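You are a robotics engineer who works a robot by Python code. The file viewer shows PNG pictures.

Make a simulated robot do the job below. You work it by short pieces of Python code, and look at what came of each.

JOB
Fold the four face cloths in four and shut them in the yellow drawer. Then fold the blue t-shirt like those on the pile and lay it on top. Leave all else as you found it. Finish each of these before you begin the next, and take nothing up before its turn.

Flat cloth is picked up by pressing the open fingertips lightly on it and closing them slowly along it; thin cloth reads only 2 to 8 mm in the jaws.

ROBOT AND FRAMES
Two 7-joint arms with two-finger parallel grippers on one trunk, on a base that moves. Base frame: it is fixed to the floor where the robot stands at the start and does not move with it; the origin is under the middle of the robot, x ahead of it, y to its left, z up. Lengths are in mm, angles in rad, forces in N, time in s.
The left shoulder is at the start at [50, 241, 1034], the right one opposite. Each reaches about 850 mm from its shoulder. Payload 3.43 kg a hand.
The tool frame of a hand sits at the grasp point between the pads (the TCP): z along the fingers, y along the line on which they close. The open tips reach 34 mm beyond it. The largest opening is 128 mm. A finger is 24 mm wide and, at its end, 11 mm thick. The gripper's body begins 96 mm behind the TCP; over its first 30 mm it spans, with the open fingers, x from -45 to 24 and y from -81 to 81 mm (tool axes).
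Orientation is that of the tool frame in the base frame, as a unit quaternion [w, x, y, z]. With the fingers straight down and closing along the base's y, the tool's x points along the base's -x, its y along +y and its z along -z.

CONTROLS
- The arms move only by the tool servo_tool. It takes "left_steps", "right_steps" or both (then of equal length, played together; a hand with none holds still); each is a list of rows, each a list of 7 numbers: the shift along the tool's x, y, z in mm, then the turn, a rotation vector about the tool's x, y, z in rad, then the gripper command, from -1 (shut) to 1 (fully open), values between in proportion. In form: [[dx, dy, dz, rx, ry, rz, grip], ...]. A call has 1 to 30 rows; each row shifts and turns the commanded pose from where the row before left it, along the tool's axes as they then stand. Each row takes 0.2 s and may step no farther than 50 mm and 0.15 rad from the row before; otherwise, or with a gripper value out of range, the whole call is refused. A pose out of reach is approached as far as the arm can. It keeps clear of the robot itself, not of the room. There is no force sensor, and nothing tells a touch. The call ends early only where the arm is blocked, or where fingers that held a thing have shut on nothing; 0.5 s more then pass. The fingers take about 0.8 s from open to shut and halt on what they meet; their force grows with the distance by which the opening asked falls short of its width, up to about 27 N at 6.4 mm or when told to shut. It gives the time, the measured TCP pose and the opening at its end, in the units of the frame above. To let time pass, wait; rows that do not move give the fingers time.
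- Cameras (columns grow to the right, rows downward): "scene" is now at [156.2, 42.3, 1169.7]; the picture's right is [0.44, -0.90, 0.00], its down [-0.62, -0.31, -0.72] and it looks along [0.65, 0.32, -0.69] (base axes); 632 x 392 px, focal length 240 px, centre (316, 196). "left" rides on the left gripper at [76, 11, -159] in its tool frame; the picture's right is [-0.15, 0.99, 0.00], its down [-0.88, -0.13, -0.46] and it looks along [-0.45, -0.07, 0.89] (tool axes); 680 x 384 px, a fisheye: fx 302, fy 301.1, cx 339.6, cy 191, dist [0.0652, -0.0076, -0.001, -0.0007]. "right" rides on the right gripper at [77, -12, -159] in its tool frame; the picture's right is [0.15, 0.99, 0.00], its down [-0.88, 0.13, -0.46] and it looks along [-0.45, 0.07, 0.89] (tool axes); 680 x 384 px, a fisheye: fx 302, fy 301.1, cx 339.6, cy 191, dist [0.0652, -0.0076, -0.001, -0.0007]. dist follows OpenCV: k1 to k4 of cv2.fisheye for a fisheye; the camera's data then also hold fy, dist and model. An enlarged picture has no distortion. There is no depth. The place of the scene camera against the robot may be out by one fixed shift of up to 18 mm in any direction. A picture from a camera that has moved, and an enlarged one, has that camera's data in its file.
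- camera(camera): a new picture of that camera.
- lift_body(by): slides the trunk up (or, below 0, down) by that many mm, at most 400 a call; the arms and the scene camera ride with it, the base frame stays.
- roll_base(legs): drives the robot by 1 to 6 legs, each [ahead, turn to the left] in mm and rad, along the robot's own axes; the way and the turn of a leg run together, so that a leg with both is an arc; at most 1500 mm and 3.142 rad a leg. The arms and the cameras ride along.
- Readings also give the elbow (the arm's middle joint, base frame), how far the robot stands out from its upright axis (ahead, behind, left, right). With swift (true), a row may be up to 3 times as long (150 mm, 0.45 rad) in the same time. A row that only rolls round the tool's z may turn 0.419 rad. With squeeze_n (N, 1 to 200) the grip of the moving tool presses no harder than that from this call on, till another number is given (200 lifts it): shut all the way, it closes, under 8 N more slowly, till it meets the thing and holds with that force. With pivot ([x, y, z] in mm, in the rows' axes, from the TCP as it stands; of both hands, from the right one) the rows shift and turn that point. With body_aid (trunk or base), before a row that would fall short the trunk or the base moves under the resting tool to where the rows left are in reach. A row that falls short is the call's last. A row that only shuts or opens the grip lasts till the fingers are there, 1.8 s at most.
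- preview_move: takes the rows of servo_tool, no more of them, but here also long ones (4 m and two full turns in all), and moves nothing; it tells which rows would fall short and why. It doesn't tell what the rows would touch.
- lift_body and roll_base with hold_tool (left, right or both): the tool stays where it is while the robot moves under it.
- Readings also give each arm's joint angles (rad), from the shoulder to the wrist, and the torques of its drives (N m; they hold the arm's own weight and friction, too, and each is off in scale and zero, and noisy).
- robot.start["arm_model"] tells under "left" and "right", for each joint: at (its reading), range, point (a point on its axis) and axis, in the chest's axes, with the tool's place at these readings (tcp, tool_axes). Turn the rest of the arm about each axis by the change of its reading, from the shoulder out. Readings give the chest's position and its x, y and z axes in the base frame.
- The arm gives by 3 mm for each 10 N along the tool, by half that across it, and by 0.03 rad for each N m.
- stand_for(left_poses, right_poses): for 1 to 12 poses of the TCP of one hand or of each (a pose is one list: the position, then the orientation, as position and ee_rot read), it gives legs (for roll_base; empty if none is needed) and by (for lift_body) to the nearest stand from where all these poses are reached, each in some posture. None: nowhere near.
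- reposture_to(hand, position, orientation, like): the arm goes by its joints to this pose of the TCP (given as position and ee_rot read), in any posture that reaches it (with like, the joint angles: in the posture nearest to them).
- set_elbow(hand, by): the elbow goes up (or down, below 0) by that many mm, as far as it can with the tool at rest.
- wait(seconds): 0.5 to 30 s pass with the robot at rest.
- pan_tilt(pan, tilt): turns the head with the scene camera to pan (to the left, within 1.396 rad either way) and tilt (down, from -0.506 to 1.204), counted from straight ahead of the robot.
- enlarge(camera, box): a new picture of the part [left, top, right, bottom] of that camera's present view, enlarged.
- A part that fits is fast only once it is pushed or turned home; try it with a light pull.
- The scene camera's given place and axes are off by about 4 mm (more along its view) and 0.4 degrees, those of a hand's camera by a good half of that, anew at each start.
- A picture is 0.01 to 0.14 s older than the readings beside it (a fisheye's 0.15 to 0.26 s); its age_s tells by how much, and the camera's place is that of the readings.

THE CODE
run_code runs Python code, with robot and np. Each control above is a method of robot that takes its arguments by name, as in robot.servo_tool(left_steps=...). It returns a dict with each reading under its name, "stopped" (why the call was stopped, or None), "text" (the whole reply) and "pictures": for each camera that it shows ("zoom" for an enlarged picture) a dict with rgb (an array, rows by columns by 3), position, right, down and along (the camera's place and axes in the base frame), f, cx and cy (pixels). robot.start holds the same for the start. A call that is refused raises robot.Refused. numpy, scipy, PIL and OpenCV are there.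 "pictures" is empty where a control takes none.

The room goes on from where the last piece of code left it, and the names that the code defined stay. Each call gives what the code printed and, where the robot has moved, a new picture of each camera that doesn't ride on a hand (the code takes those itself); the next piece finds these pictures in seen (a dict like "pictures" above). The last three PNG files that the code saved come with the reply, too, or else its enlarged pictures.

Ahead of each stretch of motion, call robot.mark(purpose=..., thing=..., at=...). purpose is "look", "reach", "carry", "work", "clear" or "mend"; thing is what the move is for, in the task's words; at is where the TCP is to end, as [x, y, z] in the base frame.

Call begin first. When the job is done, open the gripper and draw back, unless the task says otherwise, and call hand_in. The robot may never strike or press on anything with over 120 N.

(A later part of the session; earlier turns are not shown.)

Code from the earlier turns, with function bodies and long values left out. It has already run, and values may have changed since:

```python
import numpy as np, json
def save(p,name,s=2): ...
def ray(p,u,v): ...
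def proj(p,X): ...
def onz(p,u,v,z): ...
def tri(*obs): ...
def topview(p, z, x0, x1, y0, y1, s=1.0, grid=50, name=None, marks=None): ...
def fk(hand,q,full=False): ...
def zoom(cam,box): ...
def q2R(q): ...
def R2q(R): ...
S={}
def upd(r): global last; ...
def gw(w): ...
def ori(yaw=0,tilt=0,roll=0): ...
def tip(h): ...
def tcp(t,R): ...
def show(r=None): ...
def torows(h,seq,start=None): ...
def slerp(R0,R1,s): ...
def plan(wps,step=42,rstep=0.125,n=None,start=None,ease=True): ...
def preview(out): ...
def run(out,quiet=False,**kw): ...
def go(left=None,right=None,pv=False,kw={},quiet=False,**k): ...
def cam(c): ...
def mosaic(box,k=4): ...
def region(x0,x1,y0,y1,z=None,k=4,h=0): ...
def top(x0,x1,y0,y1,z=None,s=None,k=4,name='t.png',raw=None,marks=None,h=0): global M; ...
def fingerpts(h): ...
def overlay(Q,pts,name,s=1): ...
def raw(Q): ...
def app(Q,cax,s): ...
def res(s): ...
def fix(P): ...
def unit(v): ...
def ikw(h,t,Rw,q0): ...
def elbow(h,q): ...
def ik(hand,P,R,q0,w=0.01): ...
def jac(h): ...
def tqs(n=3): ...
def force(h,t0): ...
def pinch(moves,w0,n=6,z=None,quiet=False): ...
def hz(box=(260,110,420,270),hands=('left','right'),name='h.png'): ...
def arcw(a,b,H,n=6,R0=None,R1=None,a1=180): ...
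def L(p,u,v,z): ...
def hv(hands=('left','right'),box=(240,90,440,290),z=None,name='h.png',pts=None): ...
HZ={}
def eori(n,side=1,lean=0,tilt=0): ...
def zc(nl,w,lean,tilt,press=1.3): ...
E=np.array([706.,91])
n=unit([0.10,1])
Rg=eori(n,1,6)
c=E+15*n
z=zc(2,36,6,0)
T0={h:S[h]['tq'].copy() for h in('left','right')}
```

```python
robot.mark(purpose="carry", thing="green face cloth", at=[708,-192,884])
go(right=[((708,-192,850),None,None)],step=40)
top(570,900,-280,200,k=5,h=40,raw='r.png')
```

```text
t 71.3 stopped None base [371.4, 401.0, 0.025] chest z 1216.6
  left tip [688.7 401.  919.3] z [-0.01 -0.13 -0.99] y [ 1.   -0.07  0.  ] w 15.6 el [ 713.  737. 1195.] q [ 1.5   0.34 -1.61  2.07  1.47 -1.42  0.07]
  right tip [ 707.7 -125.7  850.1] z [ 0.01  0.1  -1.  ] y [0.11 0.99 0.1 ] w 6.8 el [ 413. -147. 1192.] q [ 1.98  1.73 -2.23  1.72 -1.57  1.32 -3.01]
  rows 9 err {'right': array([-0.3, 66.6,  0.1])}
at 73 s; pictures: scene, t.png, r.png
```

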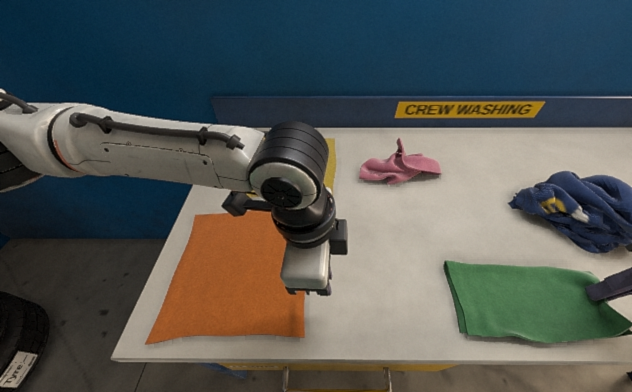

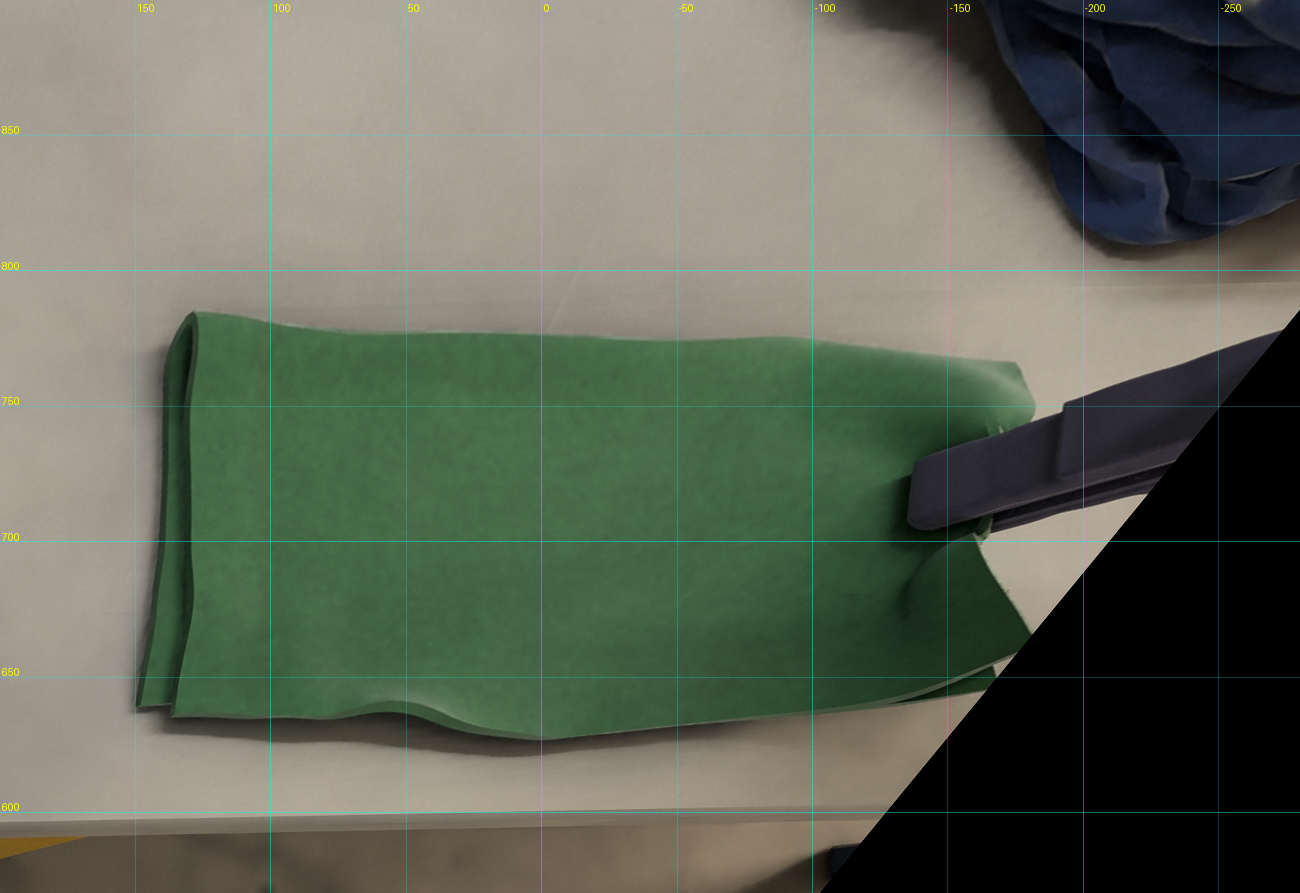

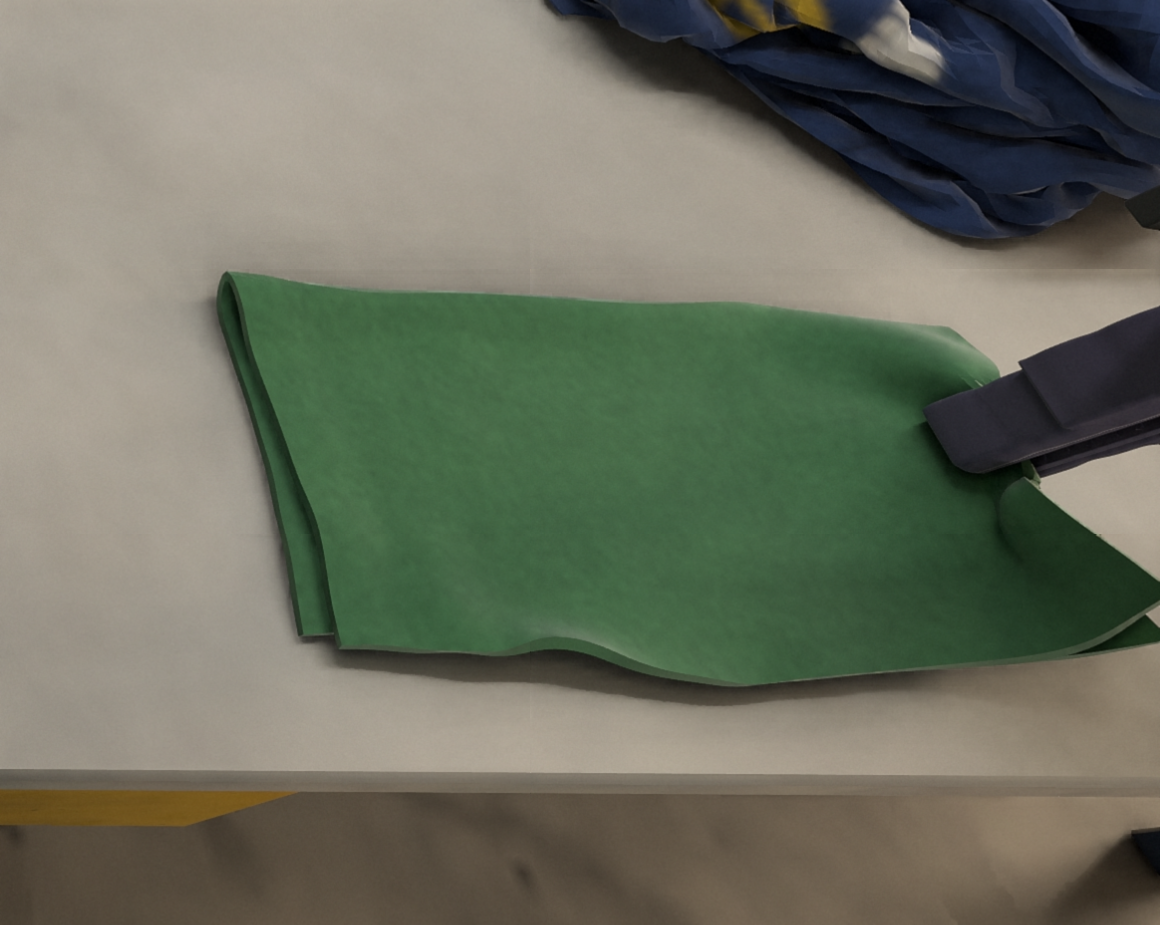

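```python
def gop(left=None,right=None,kw={},**k):
    w={h:v for h,v in(('left',left),('right',right)) if v};out=plan(w,**k);t=preview(out)
    if 'short' in t: print('NOT RUN:',t);return None
    return run(out,**kw)
robot.mark(purpose="work", thing="green face cloth", at=[711,62,874])
Ra_=eori(unit([0.33,1]),1,6);Rb_=eori(unit([0.04,1]),1,-20)
w=[((708,-194,852),Ra_,None)]+[(p,slerp(Ra_,Rb_,min(1,s)),None) for p,s in(((708,-170,900),.15),((709,-115,940),.4),((710,-55,945),.65),((711,10,905),.9),((711,48,846),1))]
if gop(right=w,step=32):
    hv(('right',),box=(200,40,480,320),name='b.png');top(570,850,-150,200,k=5,h=40)
```

```text
NOT RUN: right hand would fall short: row 1 (row 1: joint 7 at its end (1 is at the shoulder); short by 23.0 mm and 0.035 rad; another posture of the arm reaches the last pose; with body_aid the robot looks for a place from which the rows are in reach)
at 73 s; pictures: scene
```

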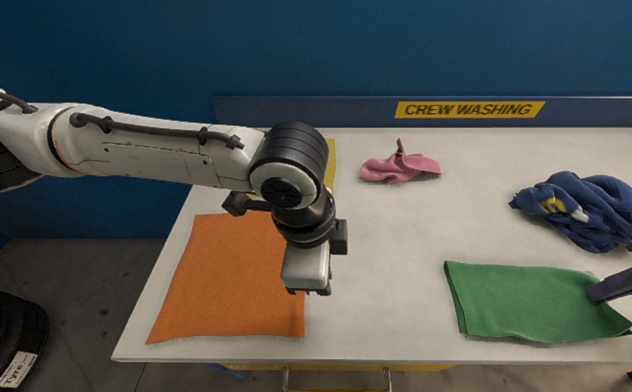

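```python
Ra_=eori(unit([0.22,1]),1,-9)
w=[((708,-194,852),Ra_,None)]+[(p,slerp(Ra_,Rb_,min(1,s)),None) for p,s in(((708,-170,900),.15),((709,-115,940),.4),((710,-55,945),.65),((711,10,905),.9),((711,48,846),1))]
if gop(right=w,step=32):
    hv(('right',),box=(200,40,480,320),name='b.png');top(570,850,-150,200,k=5,h=40)
```

```text
t 76.8 stopped None base [371.4, 401.0, 0.025] chest z 1218.1
  left tip [688.8 400.9 919.5] z [-0.01 -0.13 -0.99] y [ 1.   -0.07  0.  ] w 15.6 el [ 713.  737. 1196.] q [ 1.5   0.34 -1.61  2.07  1.47 -1.41  0.07]
  right tip [710.8  48.3 846.2] z [-0.01 -0.34 -0.94] y [ 0.03  0.94 -0.34] w 6.9 el [ 589.  -104.  1220.1] q [ 1.65  1.12 -2.12  2.21 -1.96  1.5  -1.91]
  rows 15 err {'right': array([-0.2,  0.3,  0.2])}
at 77 s; pictures: scene, b.png, t.png
```

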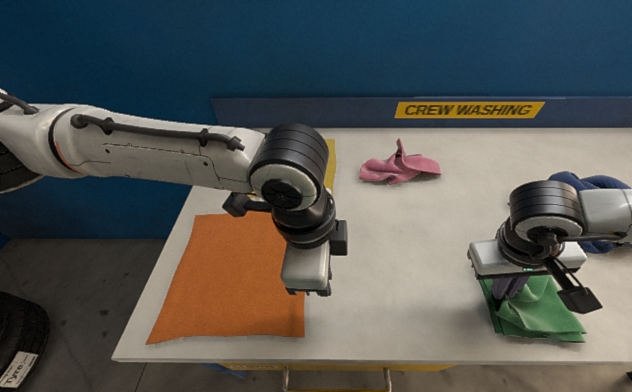

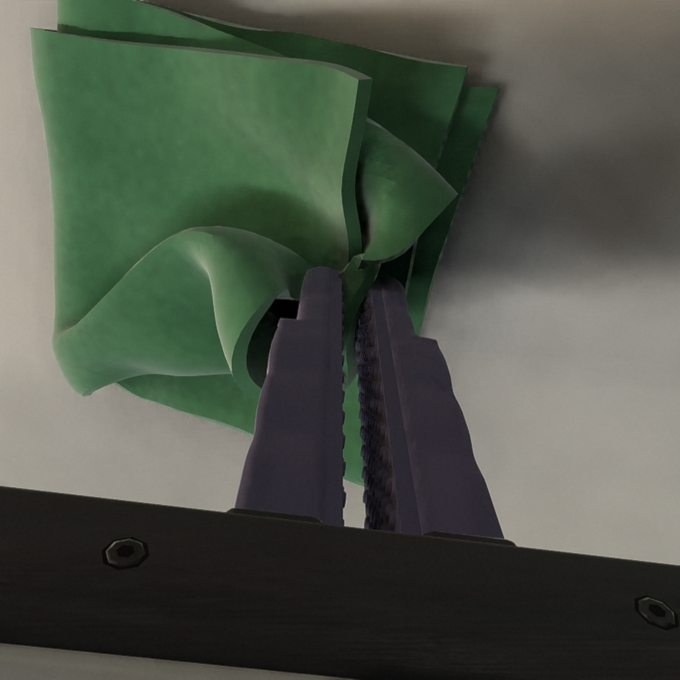

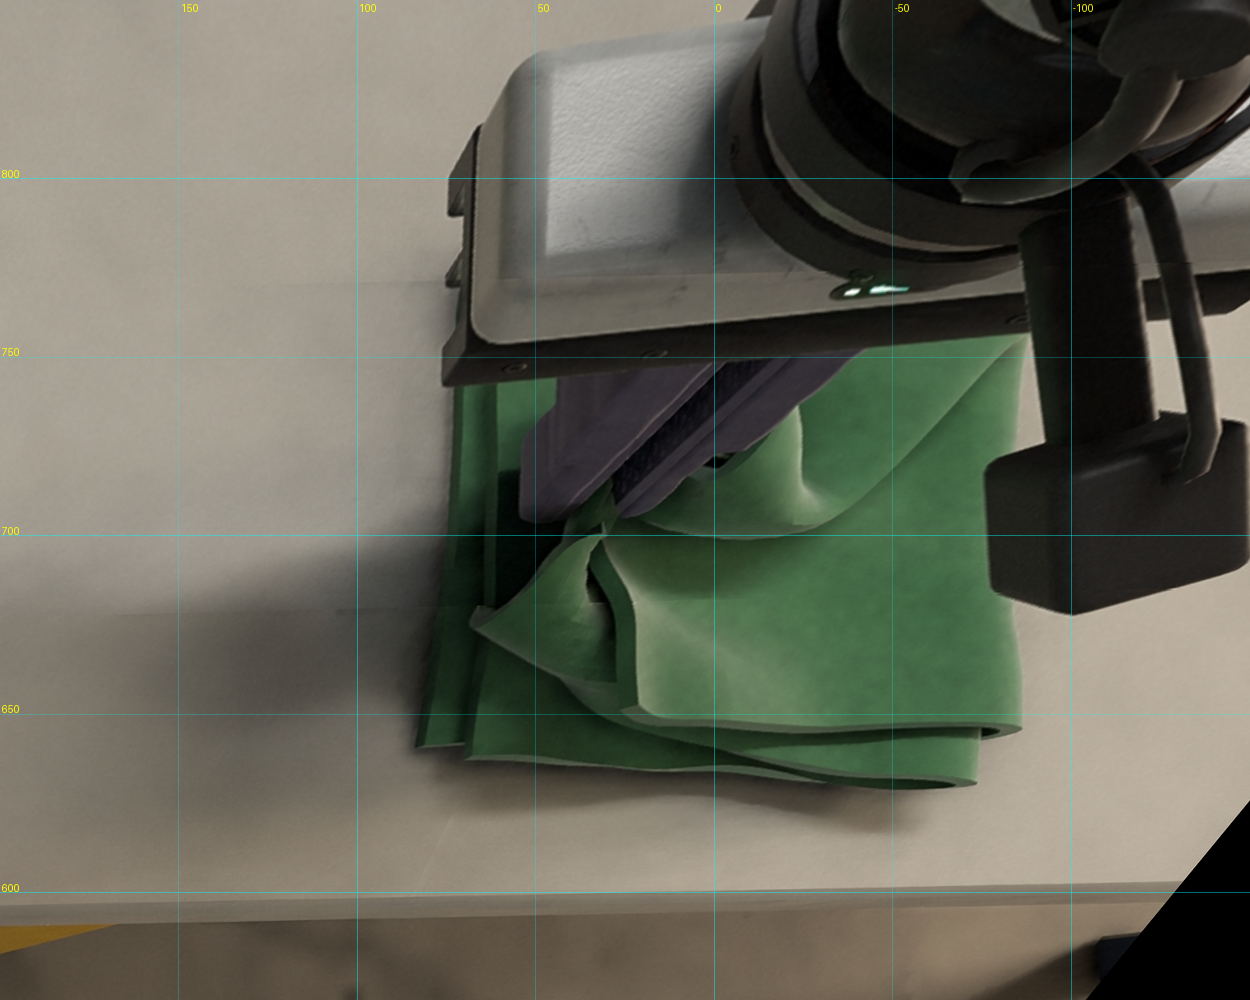

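```python
def zat(h,X,half=50,name=None):
    P=cam(h) if h!='scene' else fix(cam('scene'));u,v=proj(P,X)[0];W,H=(632,392) if h=='scene' else (680,384)
    hw=half*(632/392 if h=='scene' else 1)
    u=np.clip(u,hw,W-hw);v=np.clip(v,half,H-half)
    Z=zoom(h,[u-hw,v-half,u+hw,v+half])
    if h=='scene':Z=fix(Z)
    if name: save(Z,name,2 if h=='scene' else 1)
    return Z
save(cam('left'),'a.png');zat('scene',(710,0,840),45,'b.png');save(cam('right'),'c.png')
```

```text
at 77 s; pictures: a.png, b.png, c.png
```

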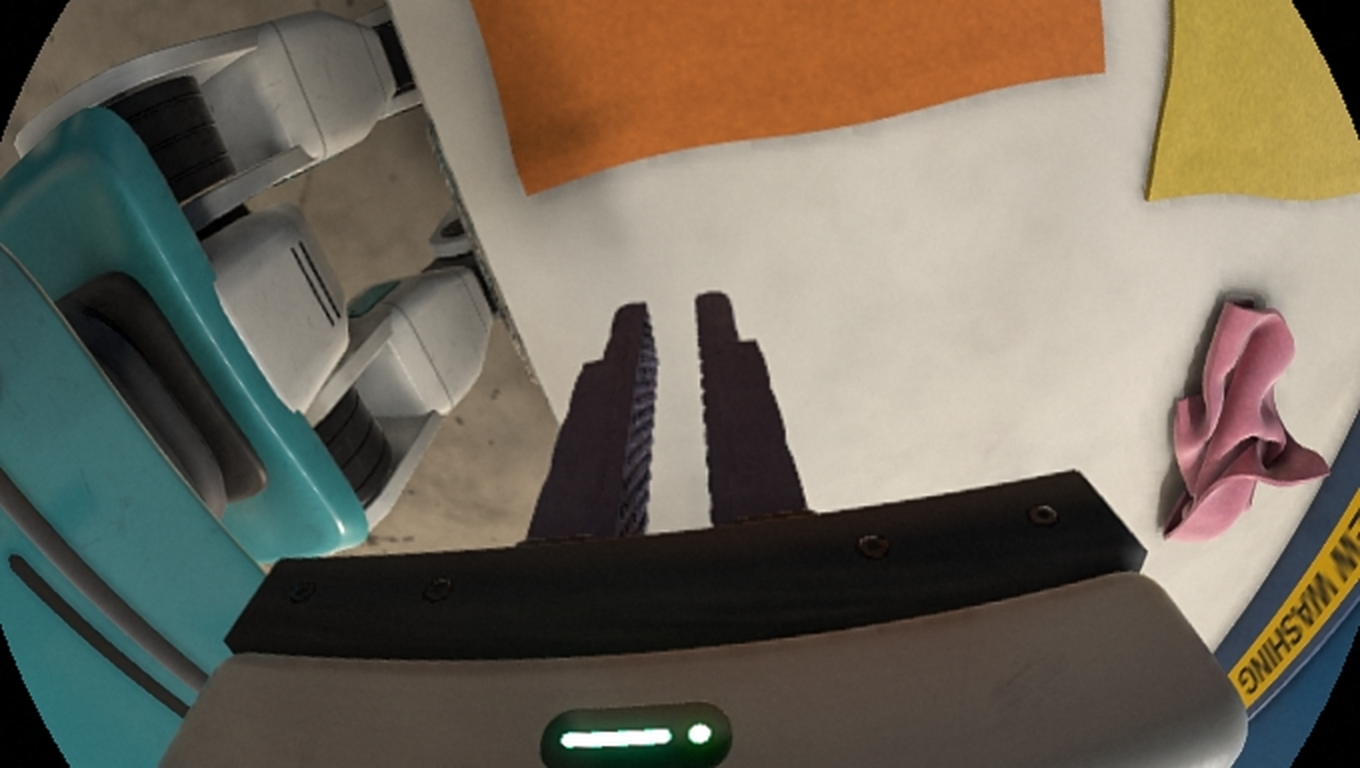

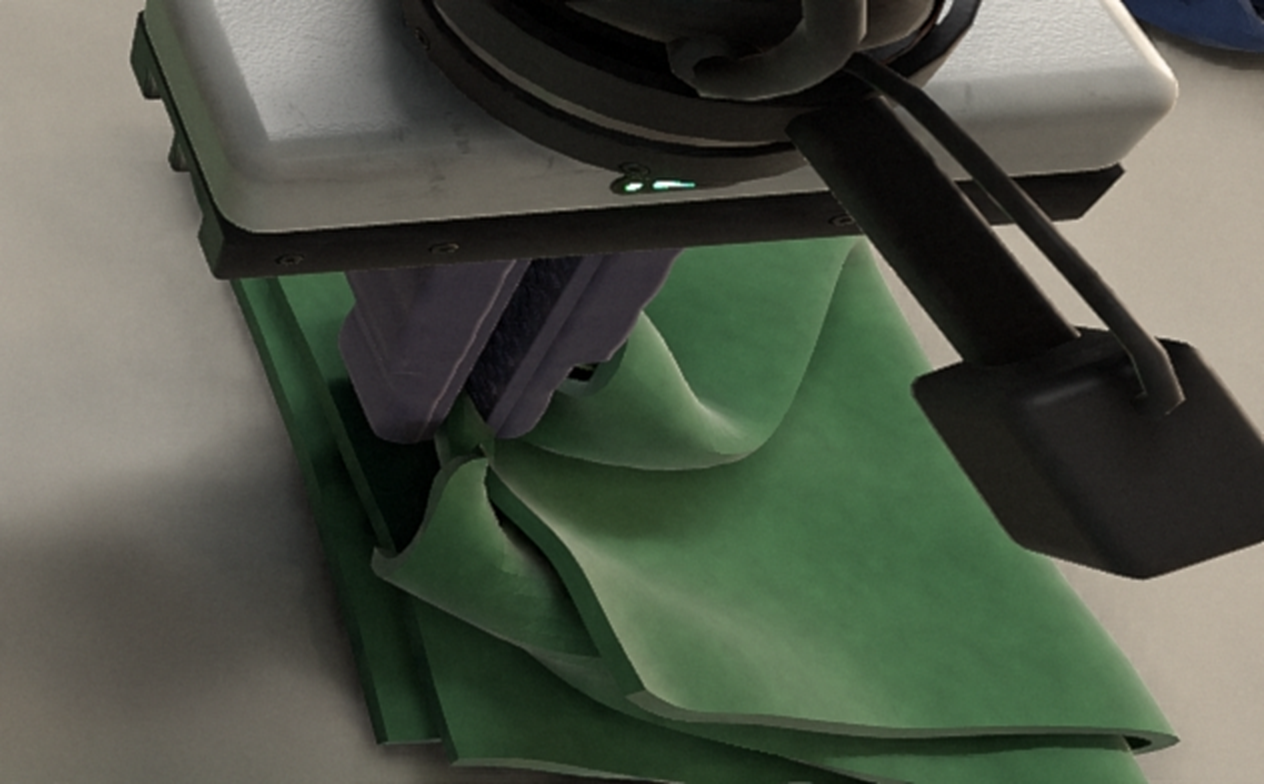

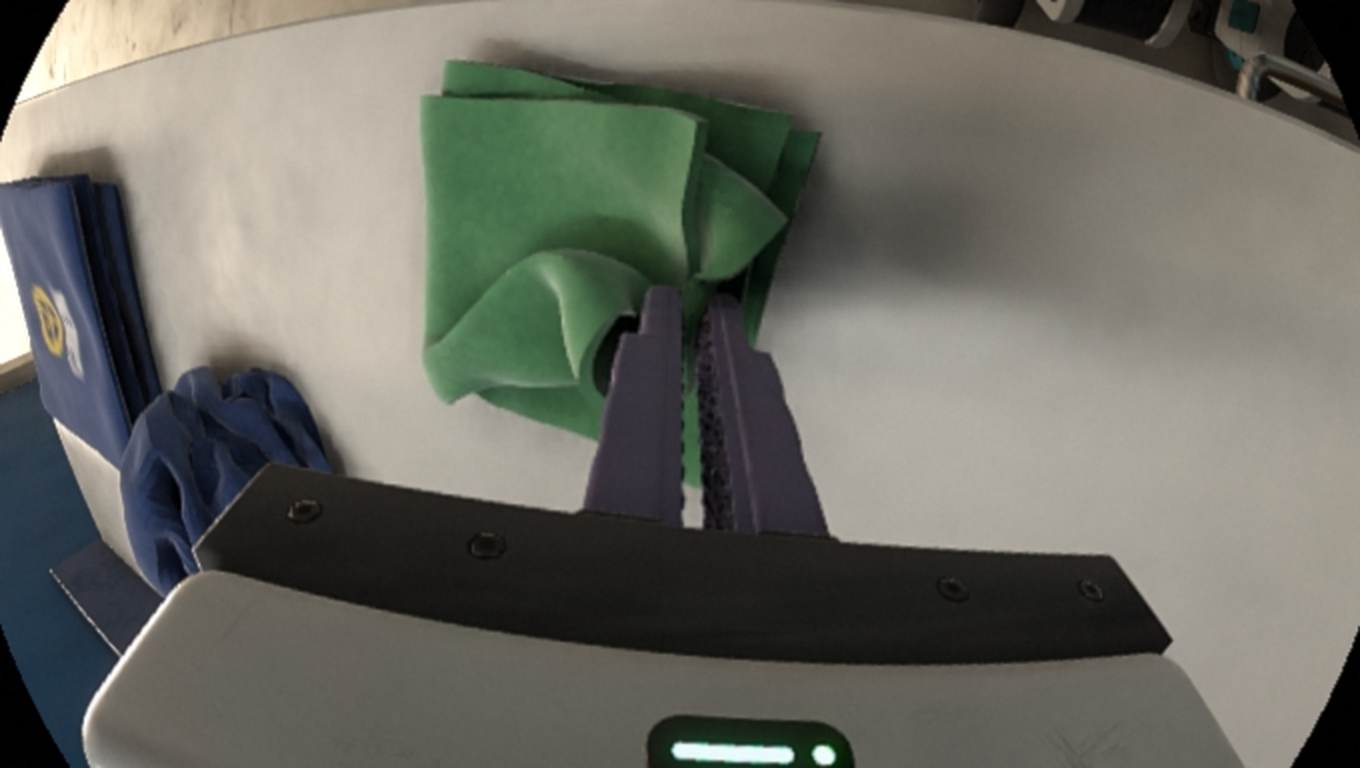

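```python
robot.mark(purpose="work", thing="green face cloth", at=[711,78,884])
for ln in(-58,-52,-46,-40):
    Rc_=eori(unit([0.04,1]),1,ln)
    out=plan({'right':[((711,25,885),slerp(Rb_,Rc_,.6),None),((711,50,862),Rc_,None)],'left':[((720,500,930),None,None),((760,600,930),None,None)]},step=30)
    t=preview(out);print(ln,t)
    if 'short' not in t:
        run(out);hv(('right',),box=(200,20,480,320),name='b.png');zat('scene',(710,0,840),45,'a.png');break
```

```text
-58 every row is in reach
t 79.1 stopped None base [371.4, 401.0, 0.025] chest z 1215.8
  left tip [761.2 599.3 930.2] z [-0.01 -0.14 -0.99] y [ 1.   -0.07  0.  ] w 15.6 el [ 606.  892. 1206.] q [ 1.52  0.96 -1.58  2.07  1.6  -1.43 -0.56]
  right tip [710.8  49.7 862.4] z [-0.04 -0.85 -0.53] y [ 0.02  0.53 -0.85] w 7.2 el [ 715.   41. 1191.] q [ 1.53  0.48 -2.27  1.95 -1.83  1.94 -1.49]
  rows 9 err {'right': array([-0.1, -0.4,  0.5]), 'left': array([ 1.2, -0.7,  0.2])}
at 79 s; pictures: scene, b.png, a.png
```

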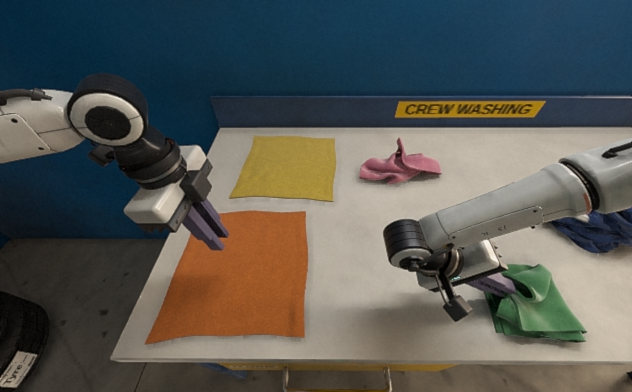

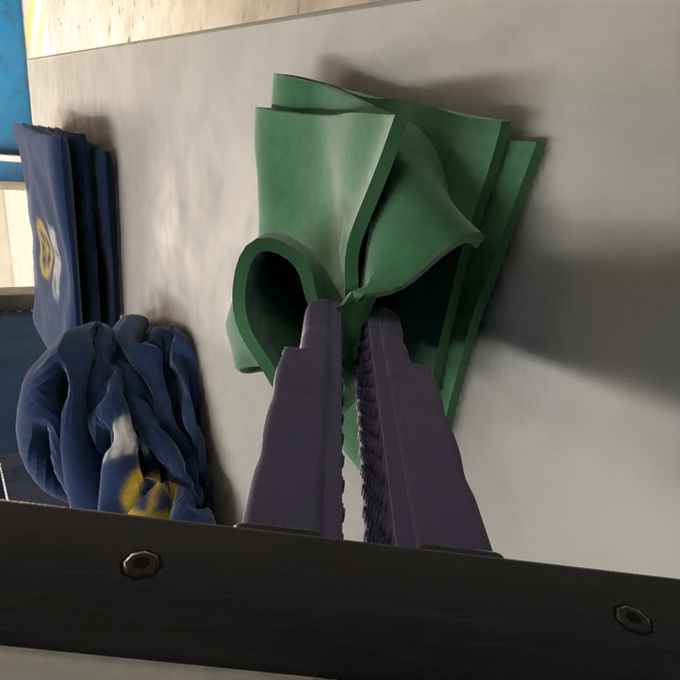

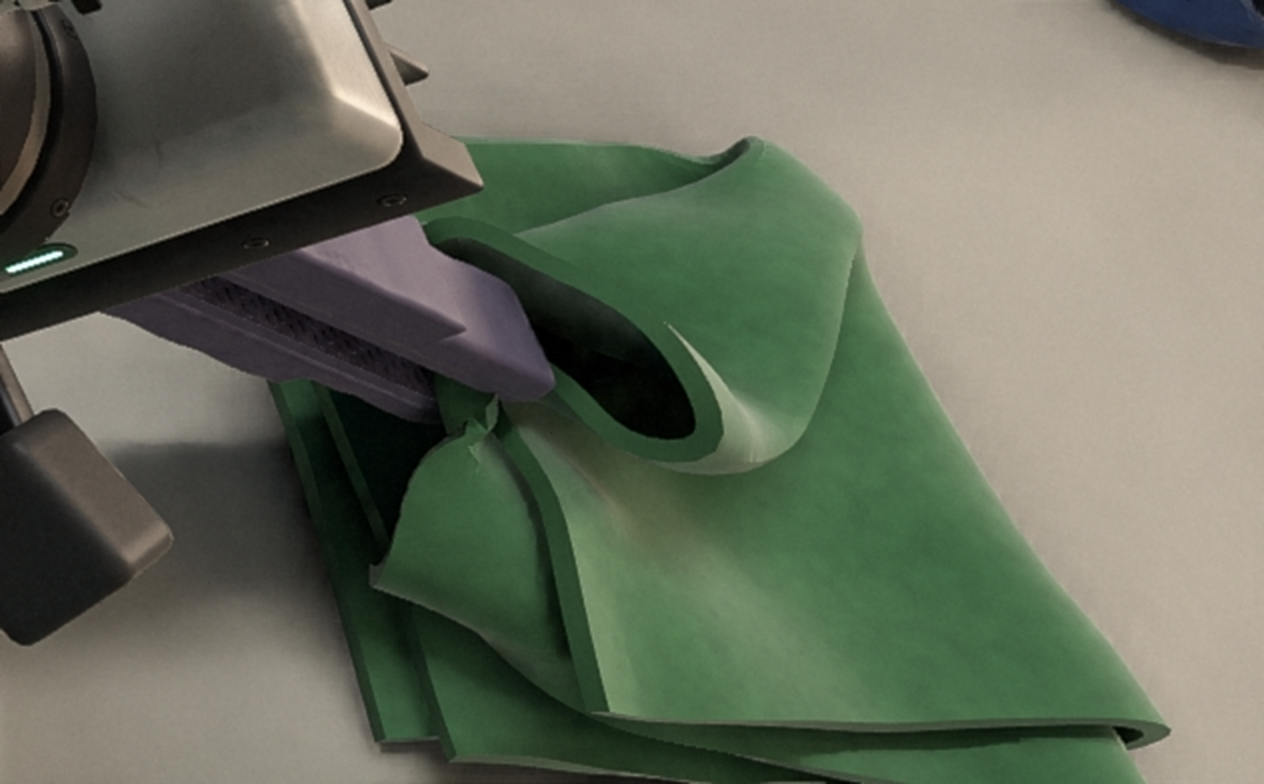

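```python
robot.mark(purpose="clear", thing="green face cloth", at=[711,150,920])
Rd_=eori(unit([0.04,1]),1,-45)
gop(right=[((710,62,845),Rd_,None)],step=15,kw=dict(quiet=True))
gop(right=[((710,64,846),None,20)],n=3,kw=dict(quiet=True))
gop(right=[((710,100,862),None,None),((712,130,900),eori(unit([0.04,1]),1,-30),None)],step=25)
hv(('right',),box=(200,20,480,320),name='b.png');zat('scene',(710,0,840),45,'a.png');top(570,850,-150,200,k=5,h=40,z=835)
```

```text
t 83.2 stopped None base [371.5, 401.0, 0.025] chest z 1215.7
  left tip [761.3 599.6 930.1] z [-0.01 -0.13 -0.99] y [ 1.   -0.07  0.  ] w 15.6 el [ 606.  892. 1206.] q [ 1.52  0.96 -1.58  2.07  1.6  -1.43 -0.56]
  right tip [712.7 130.3 900. ] z [-0.02 -0.5  -0.87] y [ 0.04  0.87 -0.5 ] w 20.2 el [ 684.  -15. 1238.] q [ 1.7   0.7  -2.01  2.18 -1.7   1.75 -1.58]
  rows 5 err {'right': array([0.7, 0.2, 0.1])}
at 83 s; pictures: scene, b.png, a.png, t.png
```

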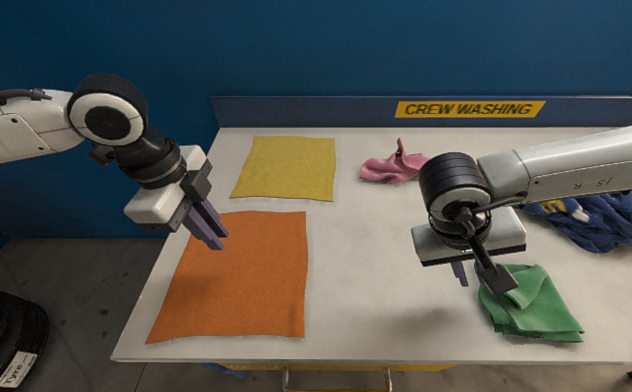

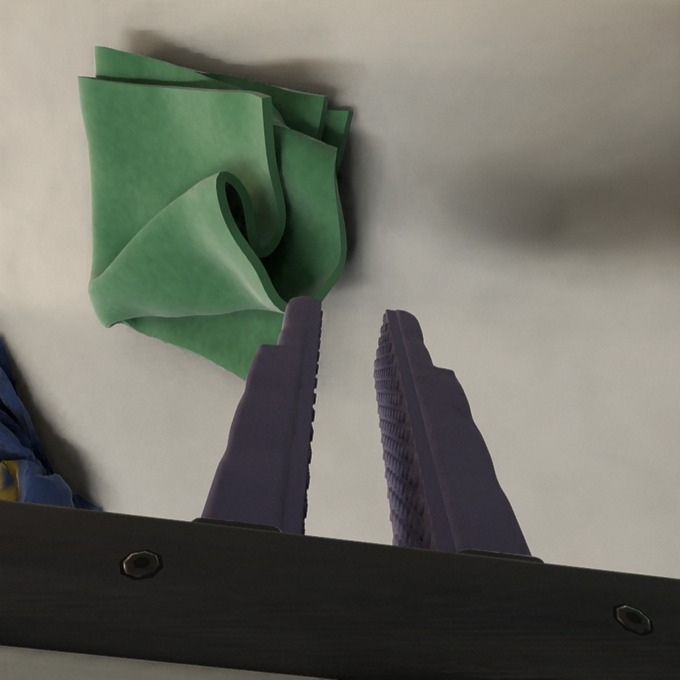

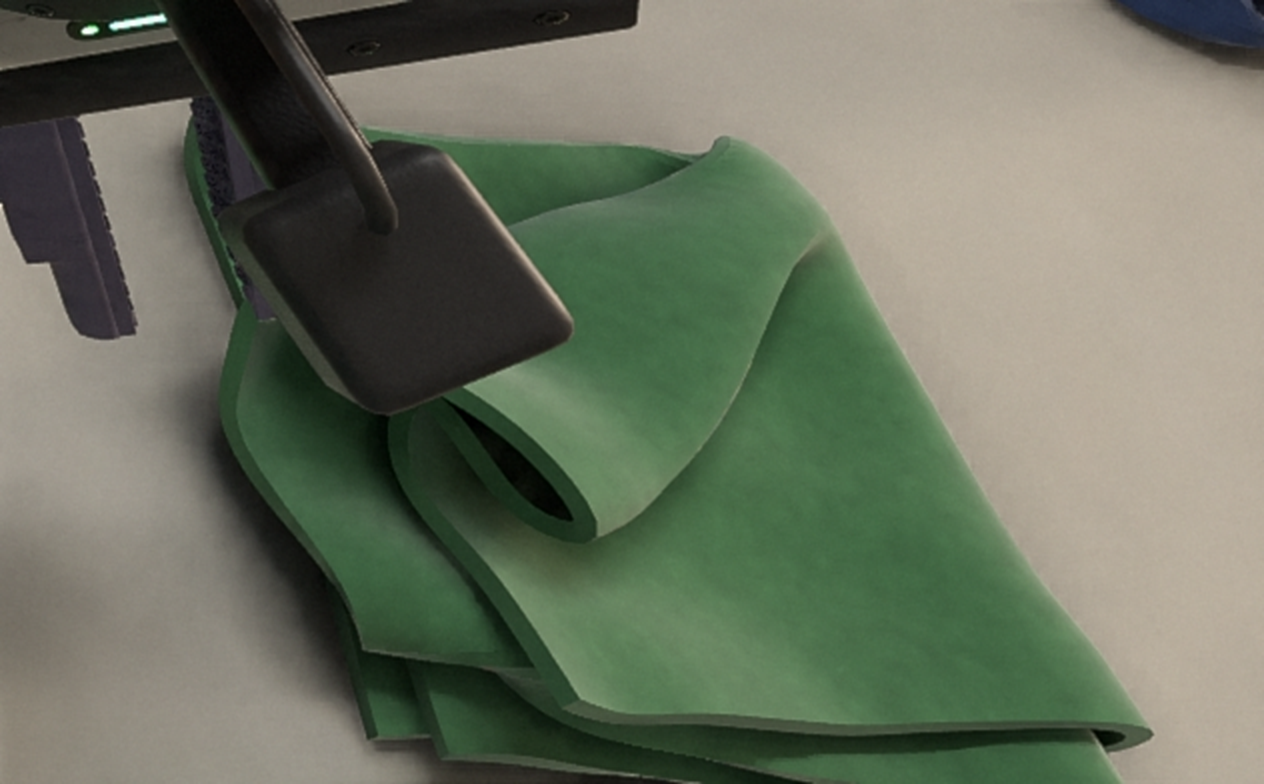

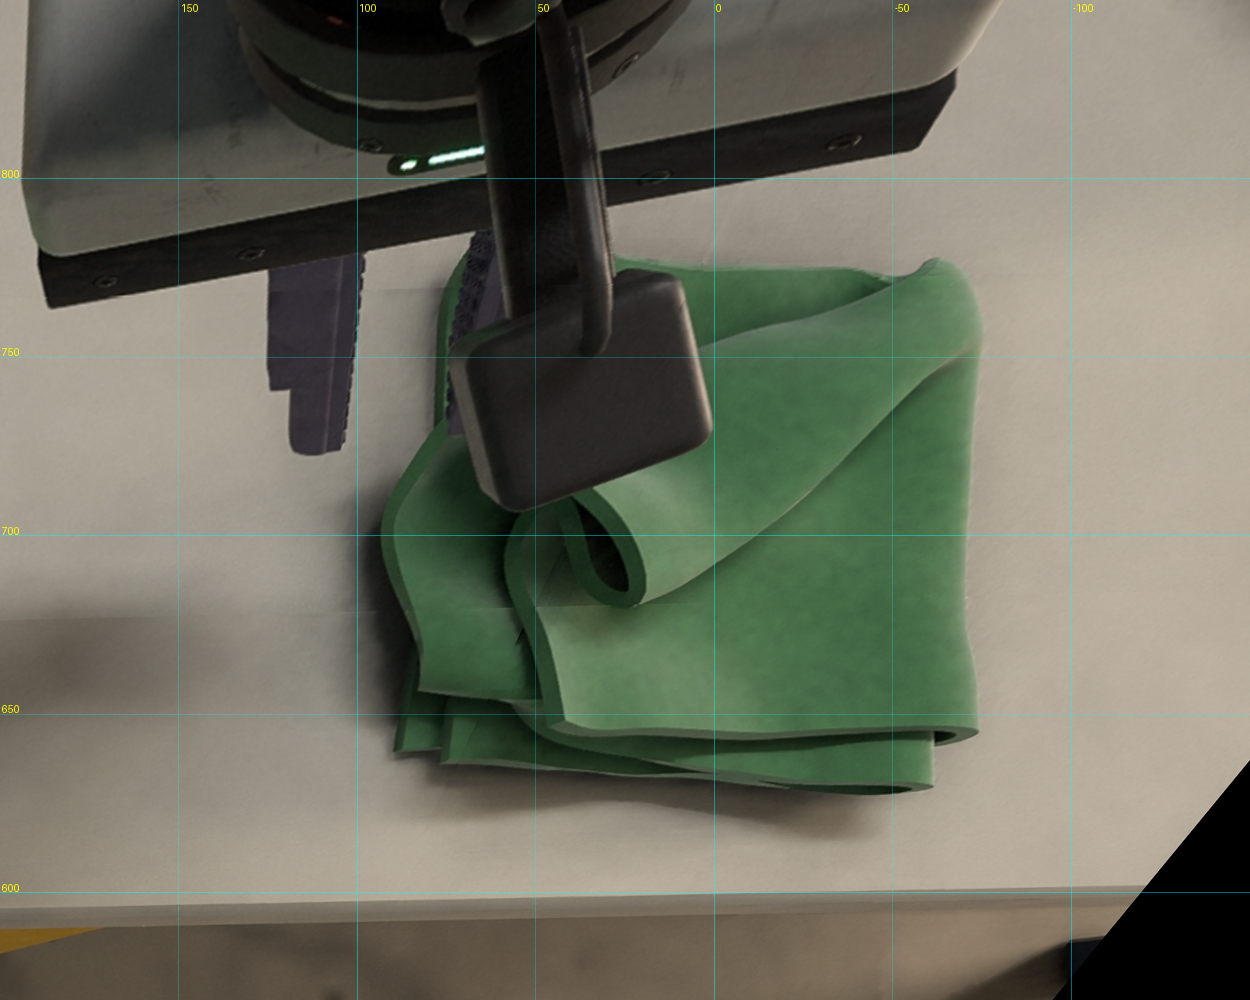

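```python
Z=HZ['right'];print([onz(Z,u,v,842).round() for u,v in((285,312),(200,315),(110,325),(222,177))])
robot.mark(purpose="mend", thing="green face cloth", at=[740,45,915])
Rh=eori([-1,0],-1,4);print(Rh[:,1],Rh[:,2])
gop(right=[((740,60,900),Rh,40),((740,45,882),None,None)])
hv(('right',),box=(200,40,480,320),name='b.png',z=840);top(570,850,-150,200,k=5,h=40,z=840)
```

```text
[array([731.,  69., 842.]), array([746.,  15., 842.]), array([771., -54., 842.]), array([675.,  28., 842.])]
[ 9.97564050e-01  2.22044605e-16 -6.97564737e-02] [-0.06975647  0.         -0.99756405]
t 87.0 stopped None base [371.4, 401.0, 0.025] chest z 1215.7
  left tip [761.2 599.7 930.1] z [-0.01 -0.13 -0.99] y [ 1.   -0.07  0.  ] w 15.6 el [ 606.  892. 1206.] q [ 1.52  0.96 -1.58  2.07  1.6  -1.43 -0.56]
  right tip [738.5  44.9 882.1] z [-0.07 -0.   -1.  ] y [ 1.   -0.01 -0.07] w 39.1 el [ 524. -133. 1216.] q [ 1.65  1.35 -1.88  2.04 -1.62  1.41 -0.85]
  rows 16 err {'right': array([-1.6,  0. ,  0.1])}
at 87 s; pictures: scene, b.png, t.png
```

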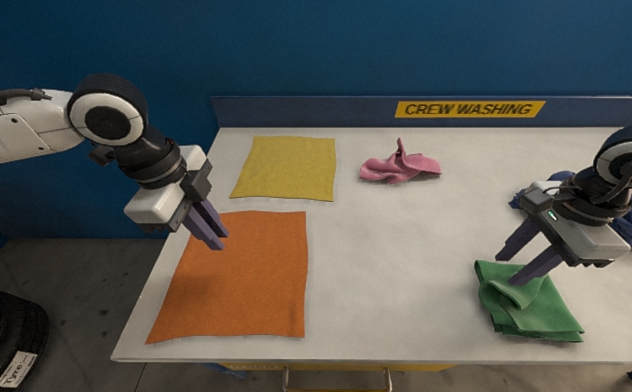

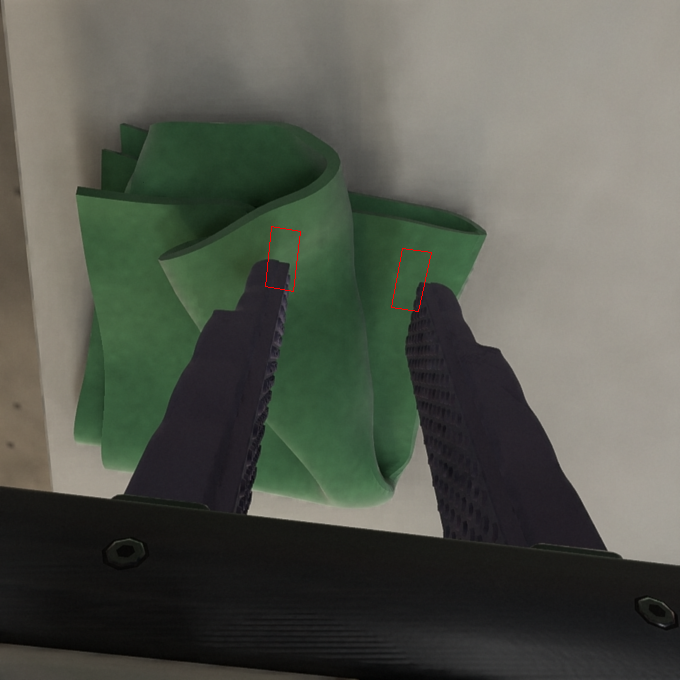

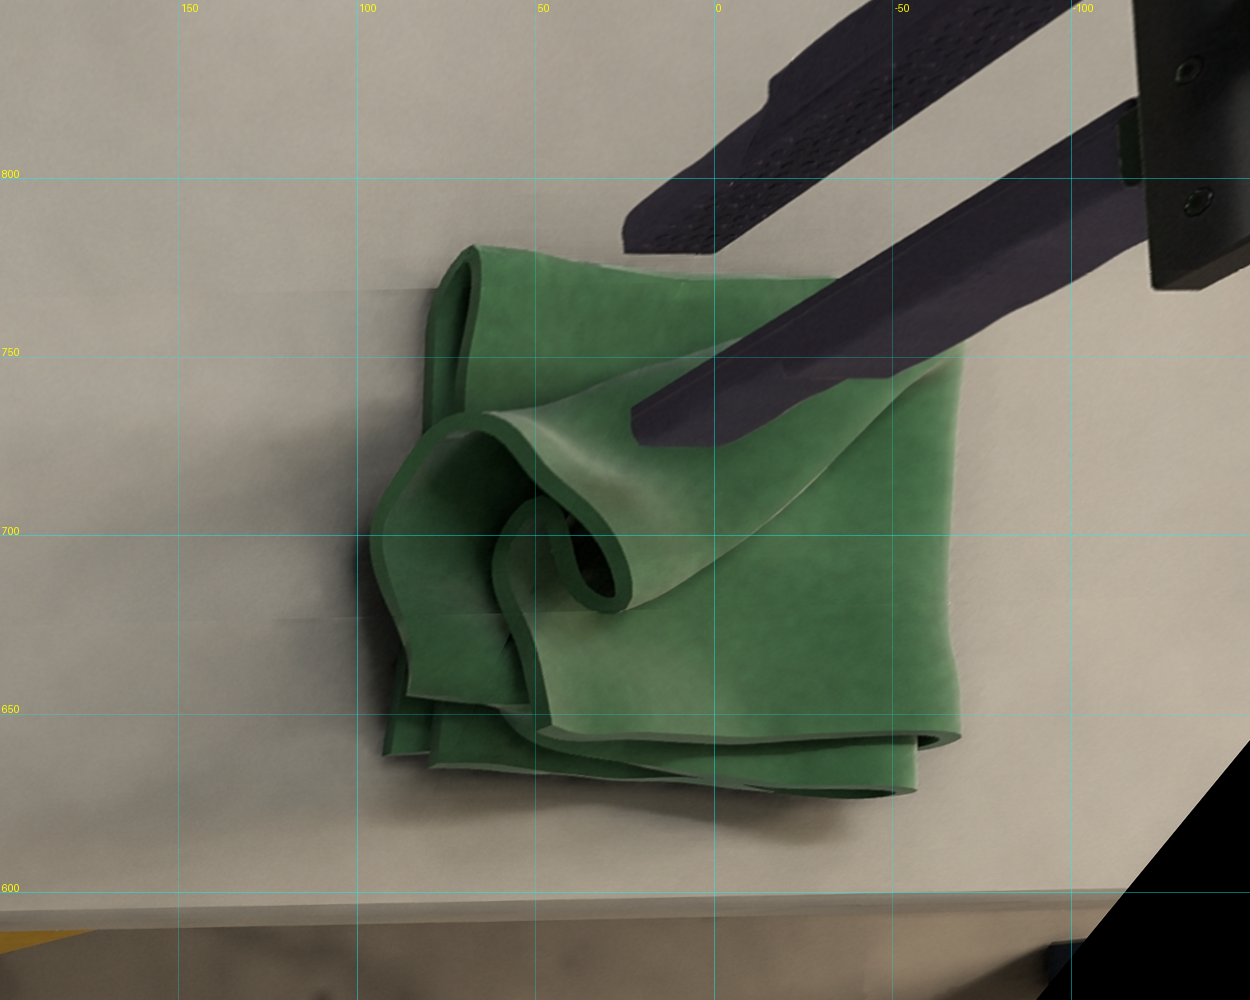

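```python
def sv(x,y,z,Q=None):
    Q=Q or M;u,v=proj(Q,(x,y,z))[0];return (Q,u,v)
Z=HZ['right']
print('apex',tri((Z,160,259),sv(679,28,840)))
print('outer corner',tri((Z,79,189),sv(645,47,840)),'inner corner',tri((Z,151,124),sv(655,86,840)))
print('loop',tri((Z,338,165),sv(733,68,840)),'far corner',tri((Z,486,234),sv(780,68,840)))
print('root',tri((Z,325,500),sv(752,-68,840)))
print([onz(Z,u,v,z).round() for u,v,z in((200,330,856),(265,428,850),(240,228,860))])
```

```text
apex (array([672.6,  45. , 861.3]), [0.4, 0.4])
outer corner (array([641.7,  62.7, 857.9]), [2.3, 2.3]) inner corner (array([658.2,  83.9, 833.2]), [2.6, 2.6])
loop (array([727.8,  83.6, 858.4]), [3.6, 3.6]) far corner (array([786.7,  63.4, 831.4]), [2.7, 2.7])
root (array([744.3, -52.1, 856.7]), [0.4, 0.4])
[array([687.,  18., 856.]), array([715., -25., 850.]), array([700.,  61., 860.])]
at 87 s; pictures: none, as the robot has not moved
```

```python
n=unit([0.8,0.6]);Rh=eori(n,1,0);c=np.array([683.,31])+8*n
robot.mark(purpose="mend", thing="green face cloth", at=[*c,880])
gop(right=[((*c,878),Rh,42),((*c,846),None,None)],step=20)
hv(('right',),box=(240,90,440,290),name='a.png');zat('scene',(700,20,845),35,'b.png')
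```

```text
t 89.0 stopped None base [371.4, 401.0, 0.025] chest z 1215.7
  left tip [761.3 599.5 930.2] z [-0.01 -0.13 -0.99] y [ 1.   -0.07  0.  ] w 15.6 el [ 606.  892. 1207.] q [ 1.52  0.96 -1.58  2.07  1.6  -1.43 -0.56]
  right tip [689.5  35.8 845.8] z [-0.01 -0.   -1.  ] y [ 0.8   0.6  -0.01] w 42.1 el [ 470. -145. 1208.] q [ 1.53  1.53 -1.91  2.22 -1.81  1.28 -1.46]
  rows 8 err {'right': array([ 0.3,  0.1, -0.2])}
at 89 s; pictures: scene, a.png, b.png
```

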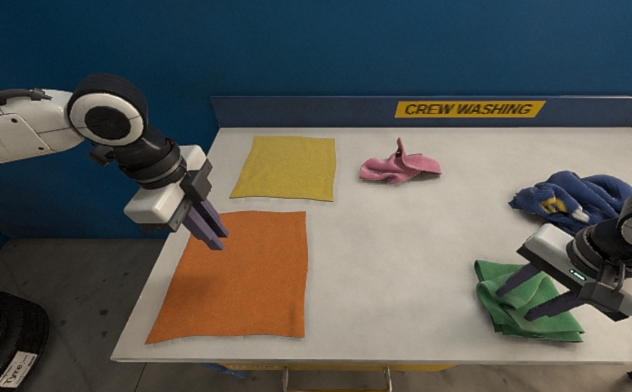

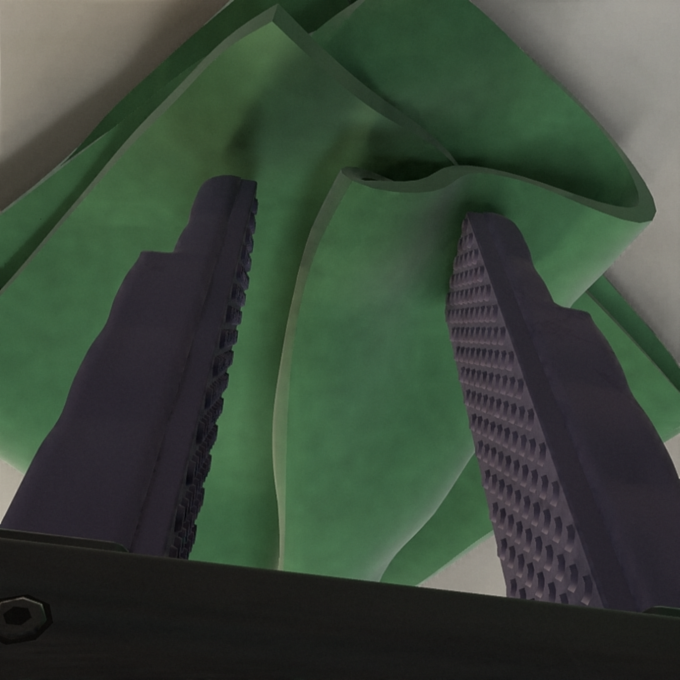

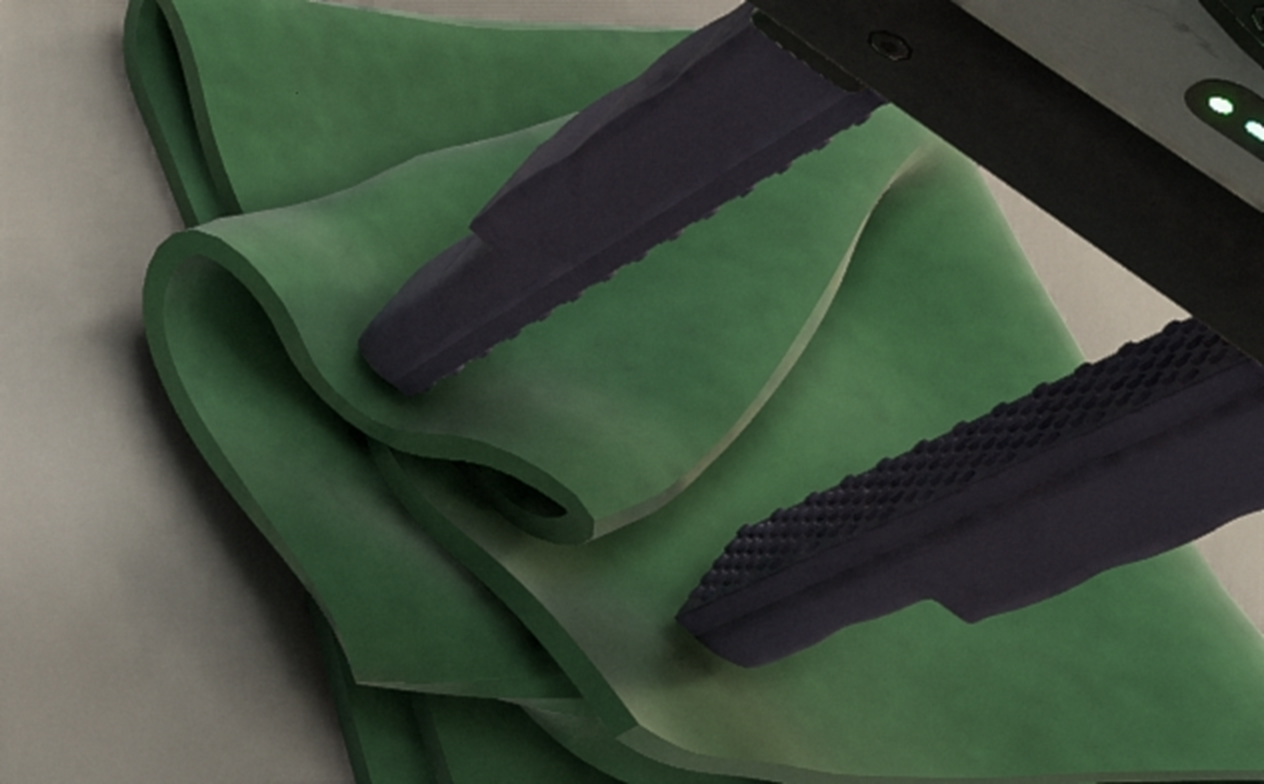

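```python
pinch({'right':np.r_[12*n,-1]},42,n=6,z=843.5)
gop(right=[(tip('right')+[12,5,22],None,None)],step=15)
hv(('right',),box=(240,90,440,290),name='a.png');zat('scene',(700,20,845),40,'b.png')
```

```text
t 91.3 stopped None base [371.4, 401.0, 0.025] chest z 1215.7
  left tip [761.2 599.5 930.1] z [-0.01 -0.13 -0.99] y [ 1.   -0.07  0.  ] w 15.6 el [ 606.  892. 1206.] q [ 1.52  0.96 -1.58  2.07  1.6  -1.43 -0.56]
  right tip [699.5  42.4 843.3] z [-0. -0. -1.] y [ 0.8  0.6 -0. ] w 9.9 el [ 483. -143. 1207.] q [ 1.52  1.48 -1.91  2.2  -1.81  1.27 -1.43]
  rows 8 err {'right': array([ 0.2, -0.5,  0.8])}
t 92.2 stopped None base [371.4, 401.0, 0.025] chest z 1215.7
  left tip [761.3 599.5 930.2] z [-0.01 -0.13 -0.99] y [ 1.   -0.07  0.  ] w 15.6 el [ 606.  892. 1206.] q [ 1.52  0.96 -1.58  2.07  1.6  -1.43 -0.56]
  right tip [711.3  47.5 865. ] z [-0. -0. -1.] y [ 0.8  0.6 -0. ] w 9.9 el [ 491. -142. 1209.] q [ 1.56  1.46 -1.86  2.19 -1.75  1.34 -1.43]
  rows 2 err {'right': array([-0.2,  0.1, -0.3])}
at 92 s; pictures: scene, a.png, b.png
```

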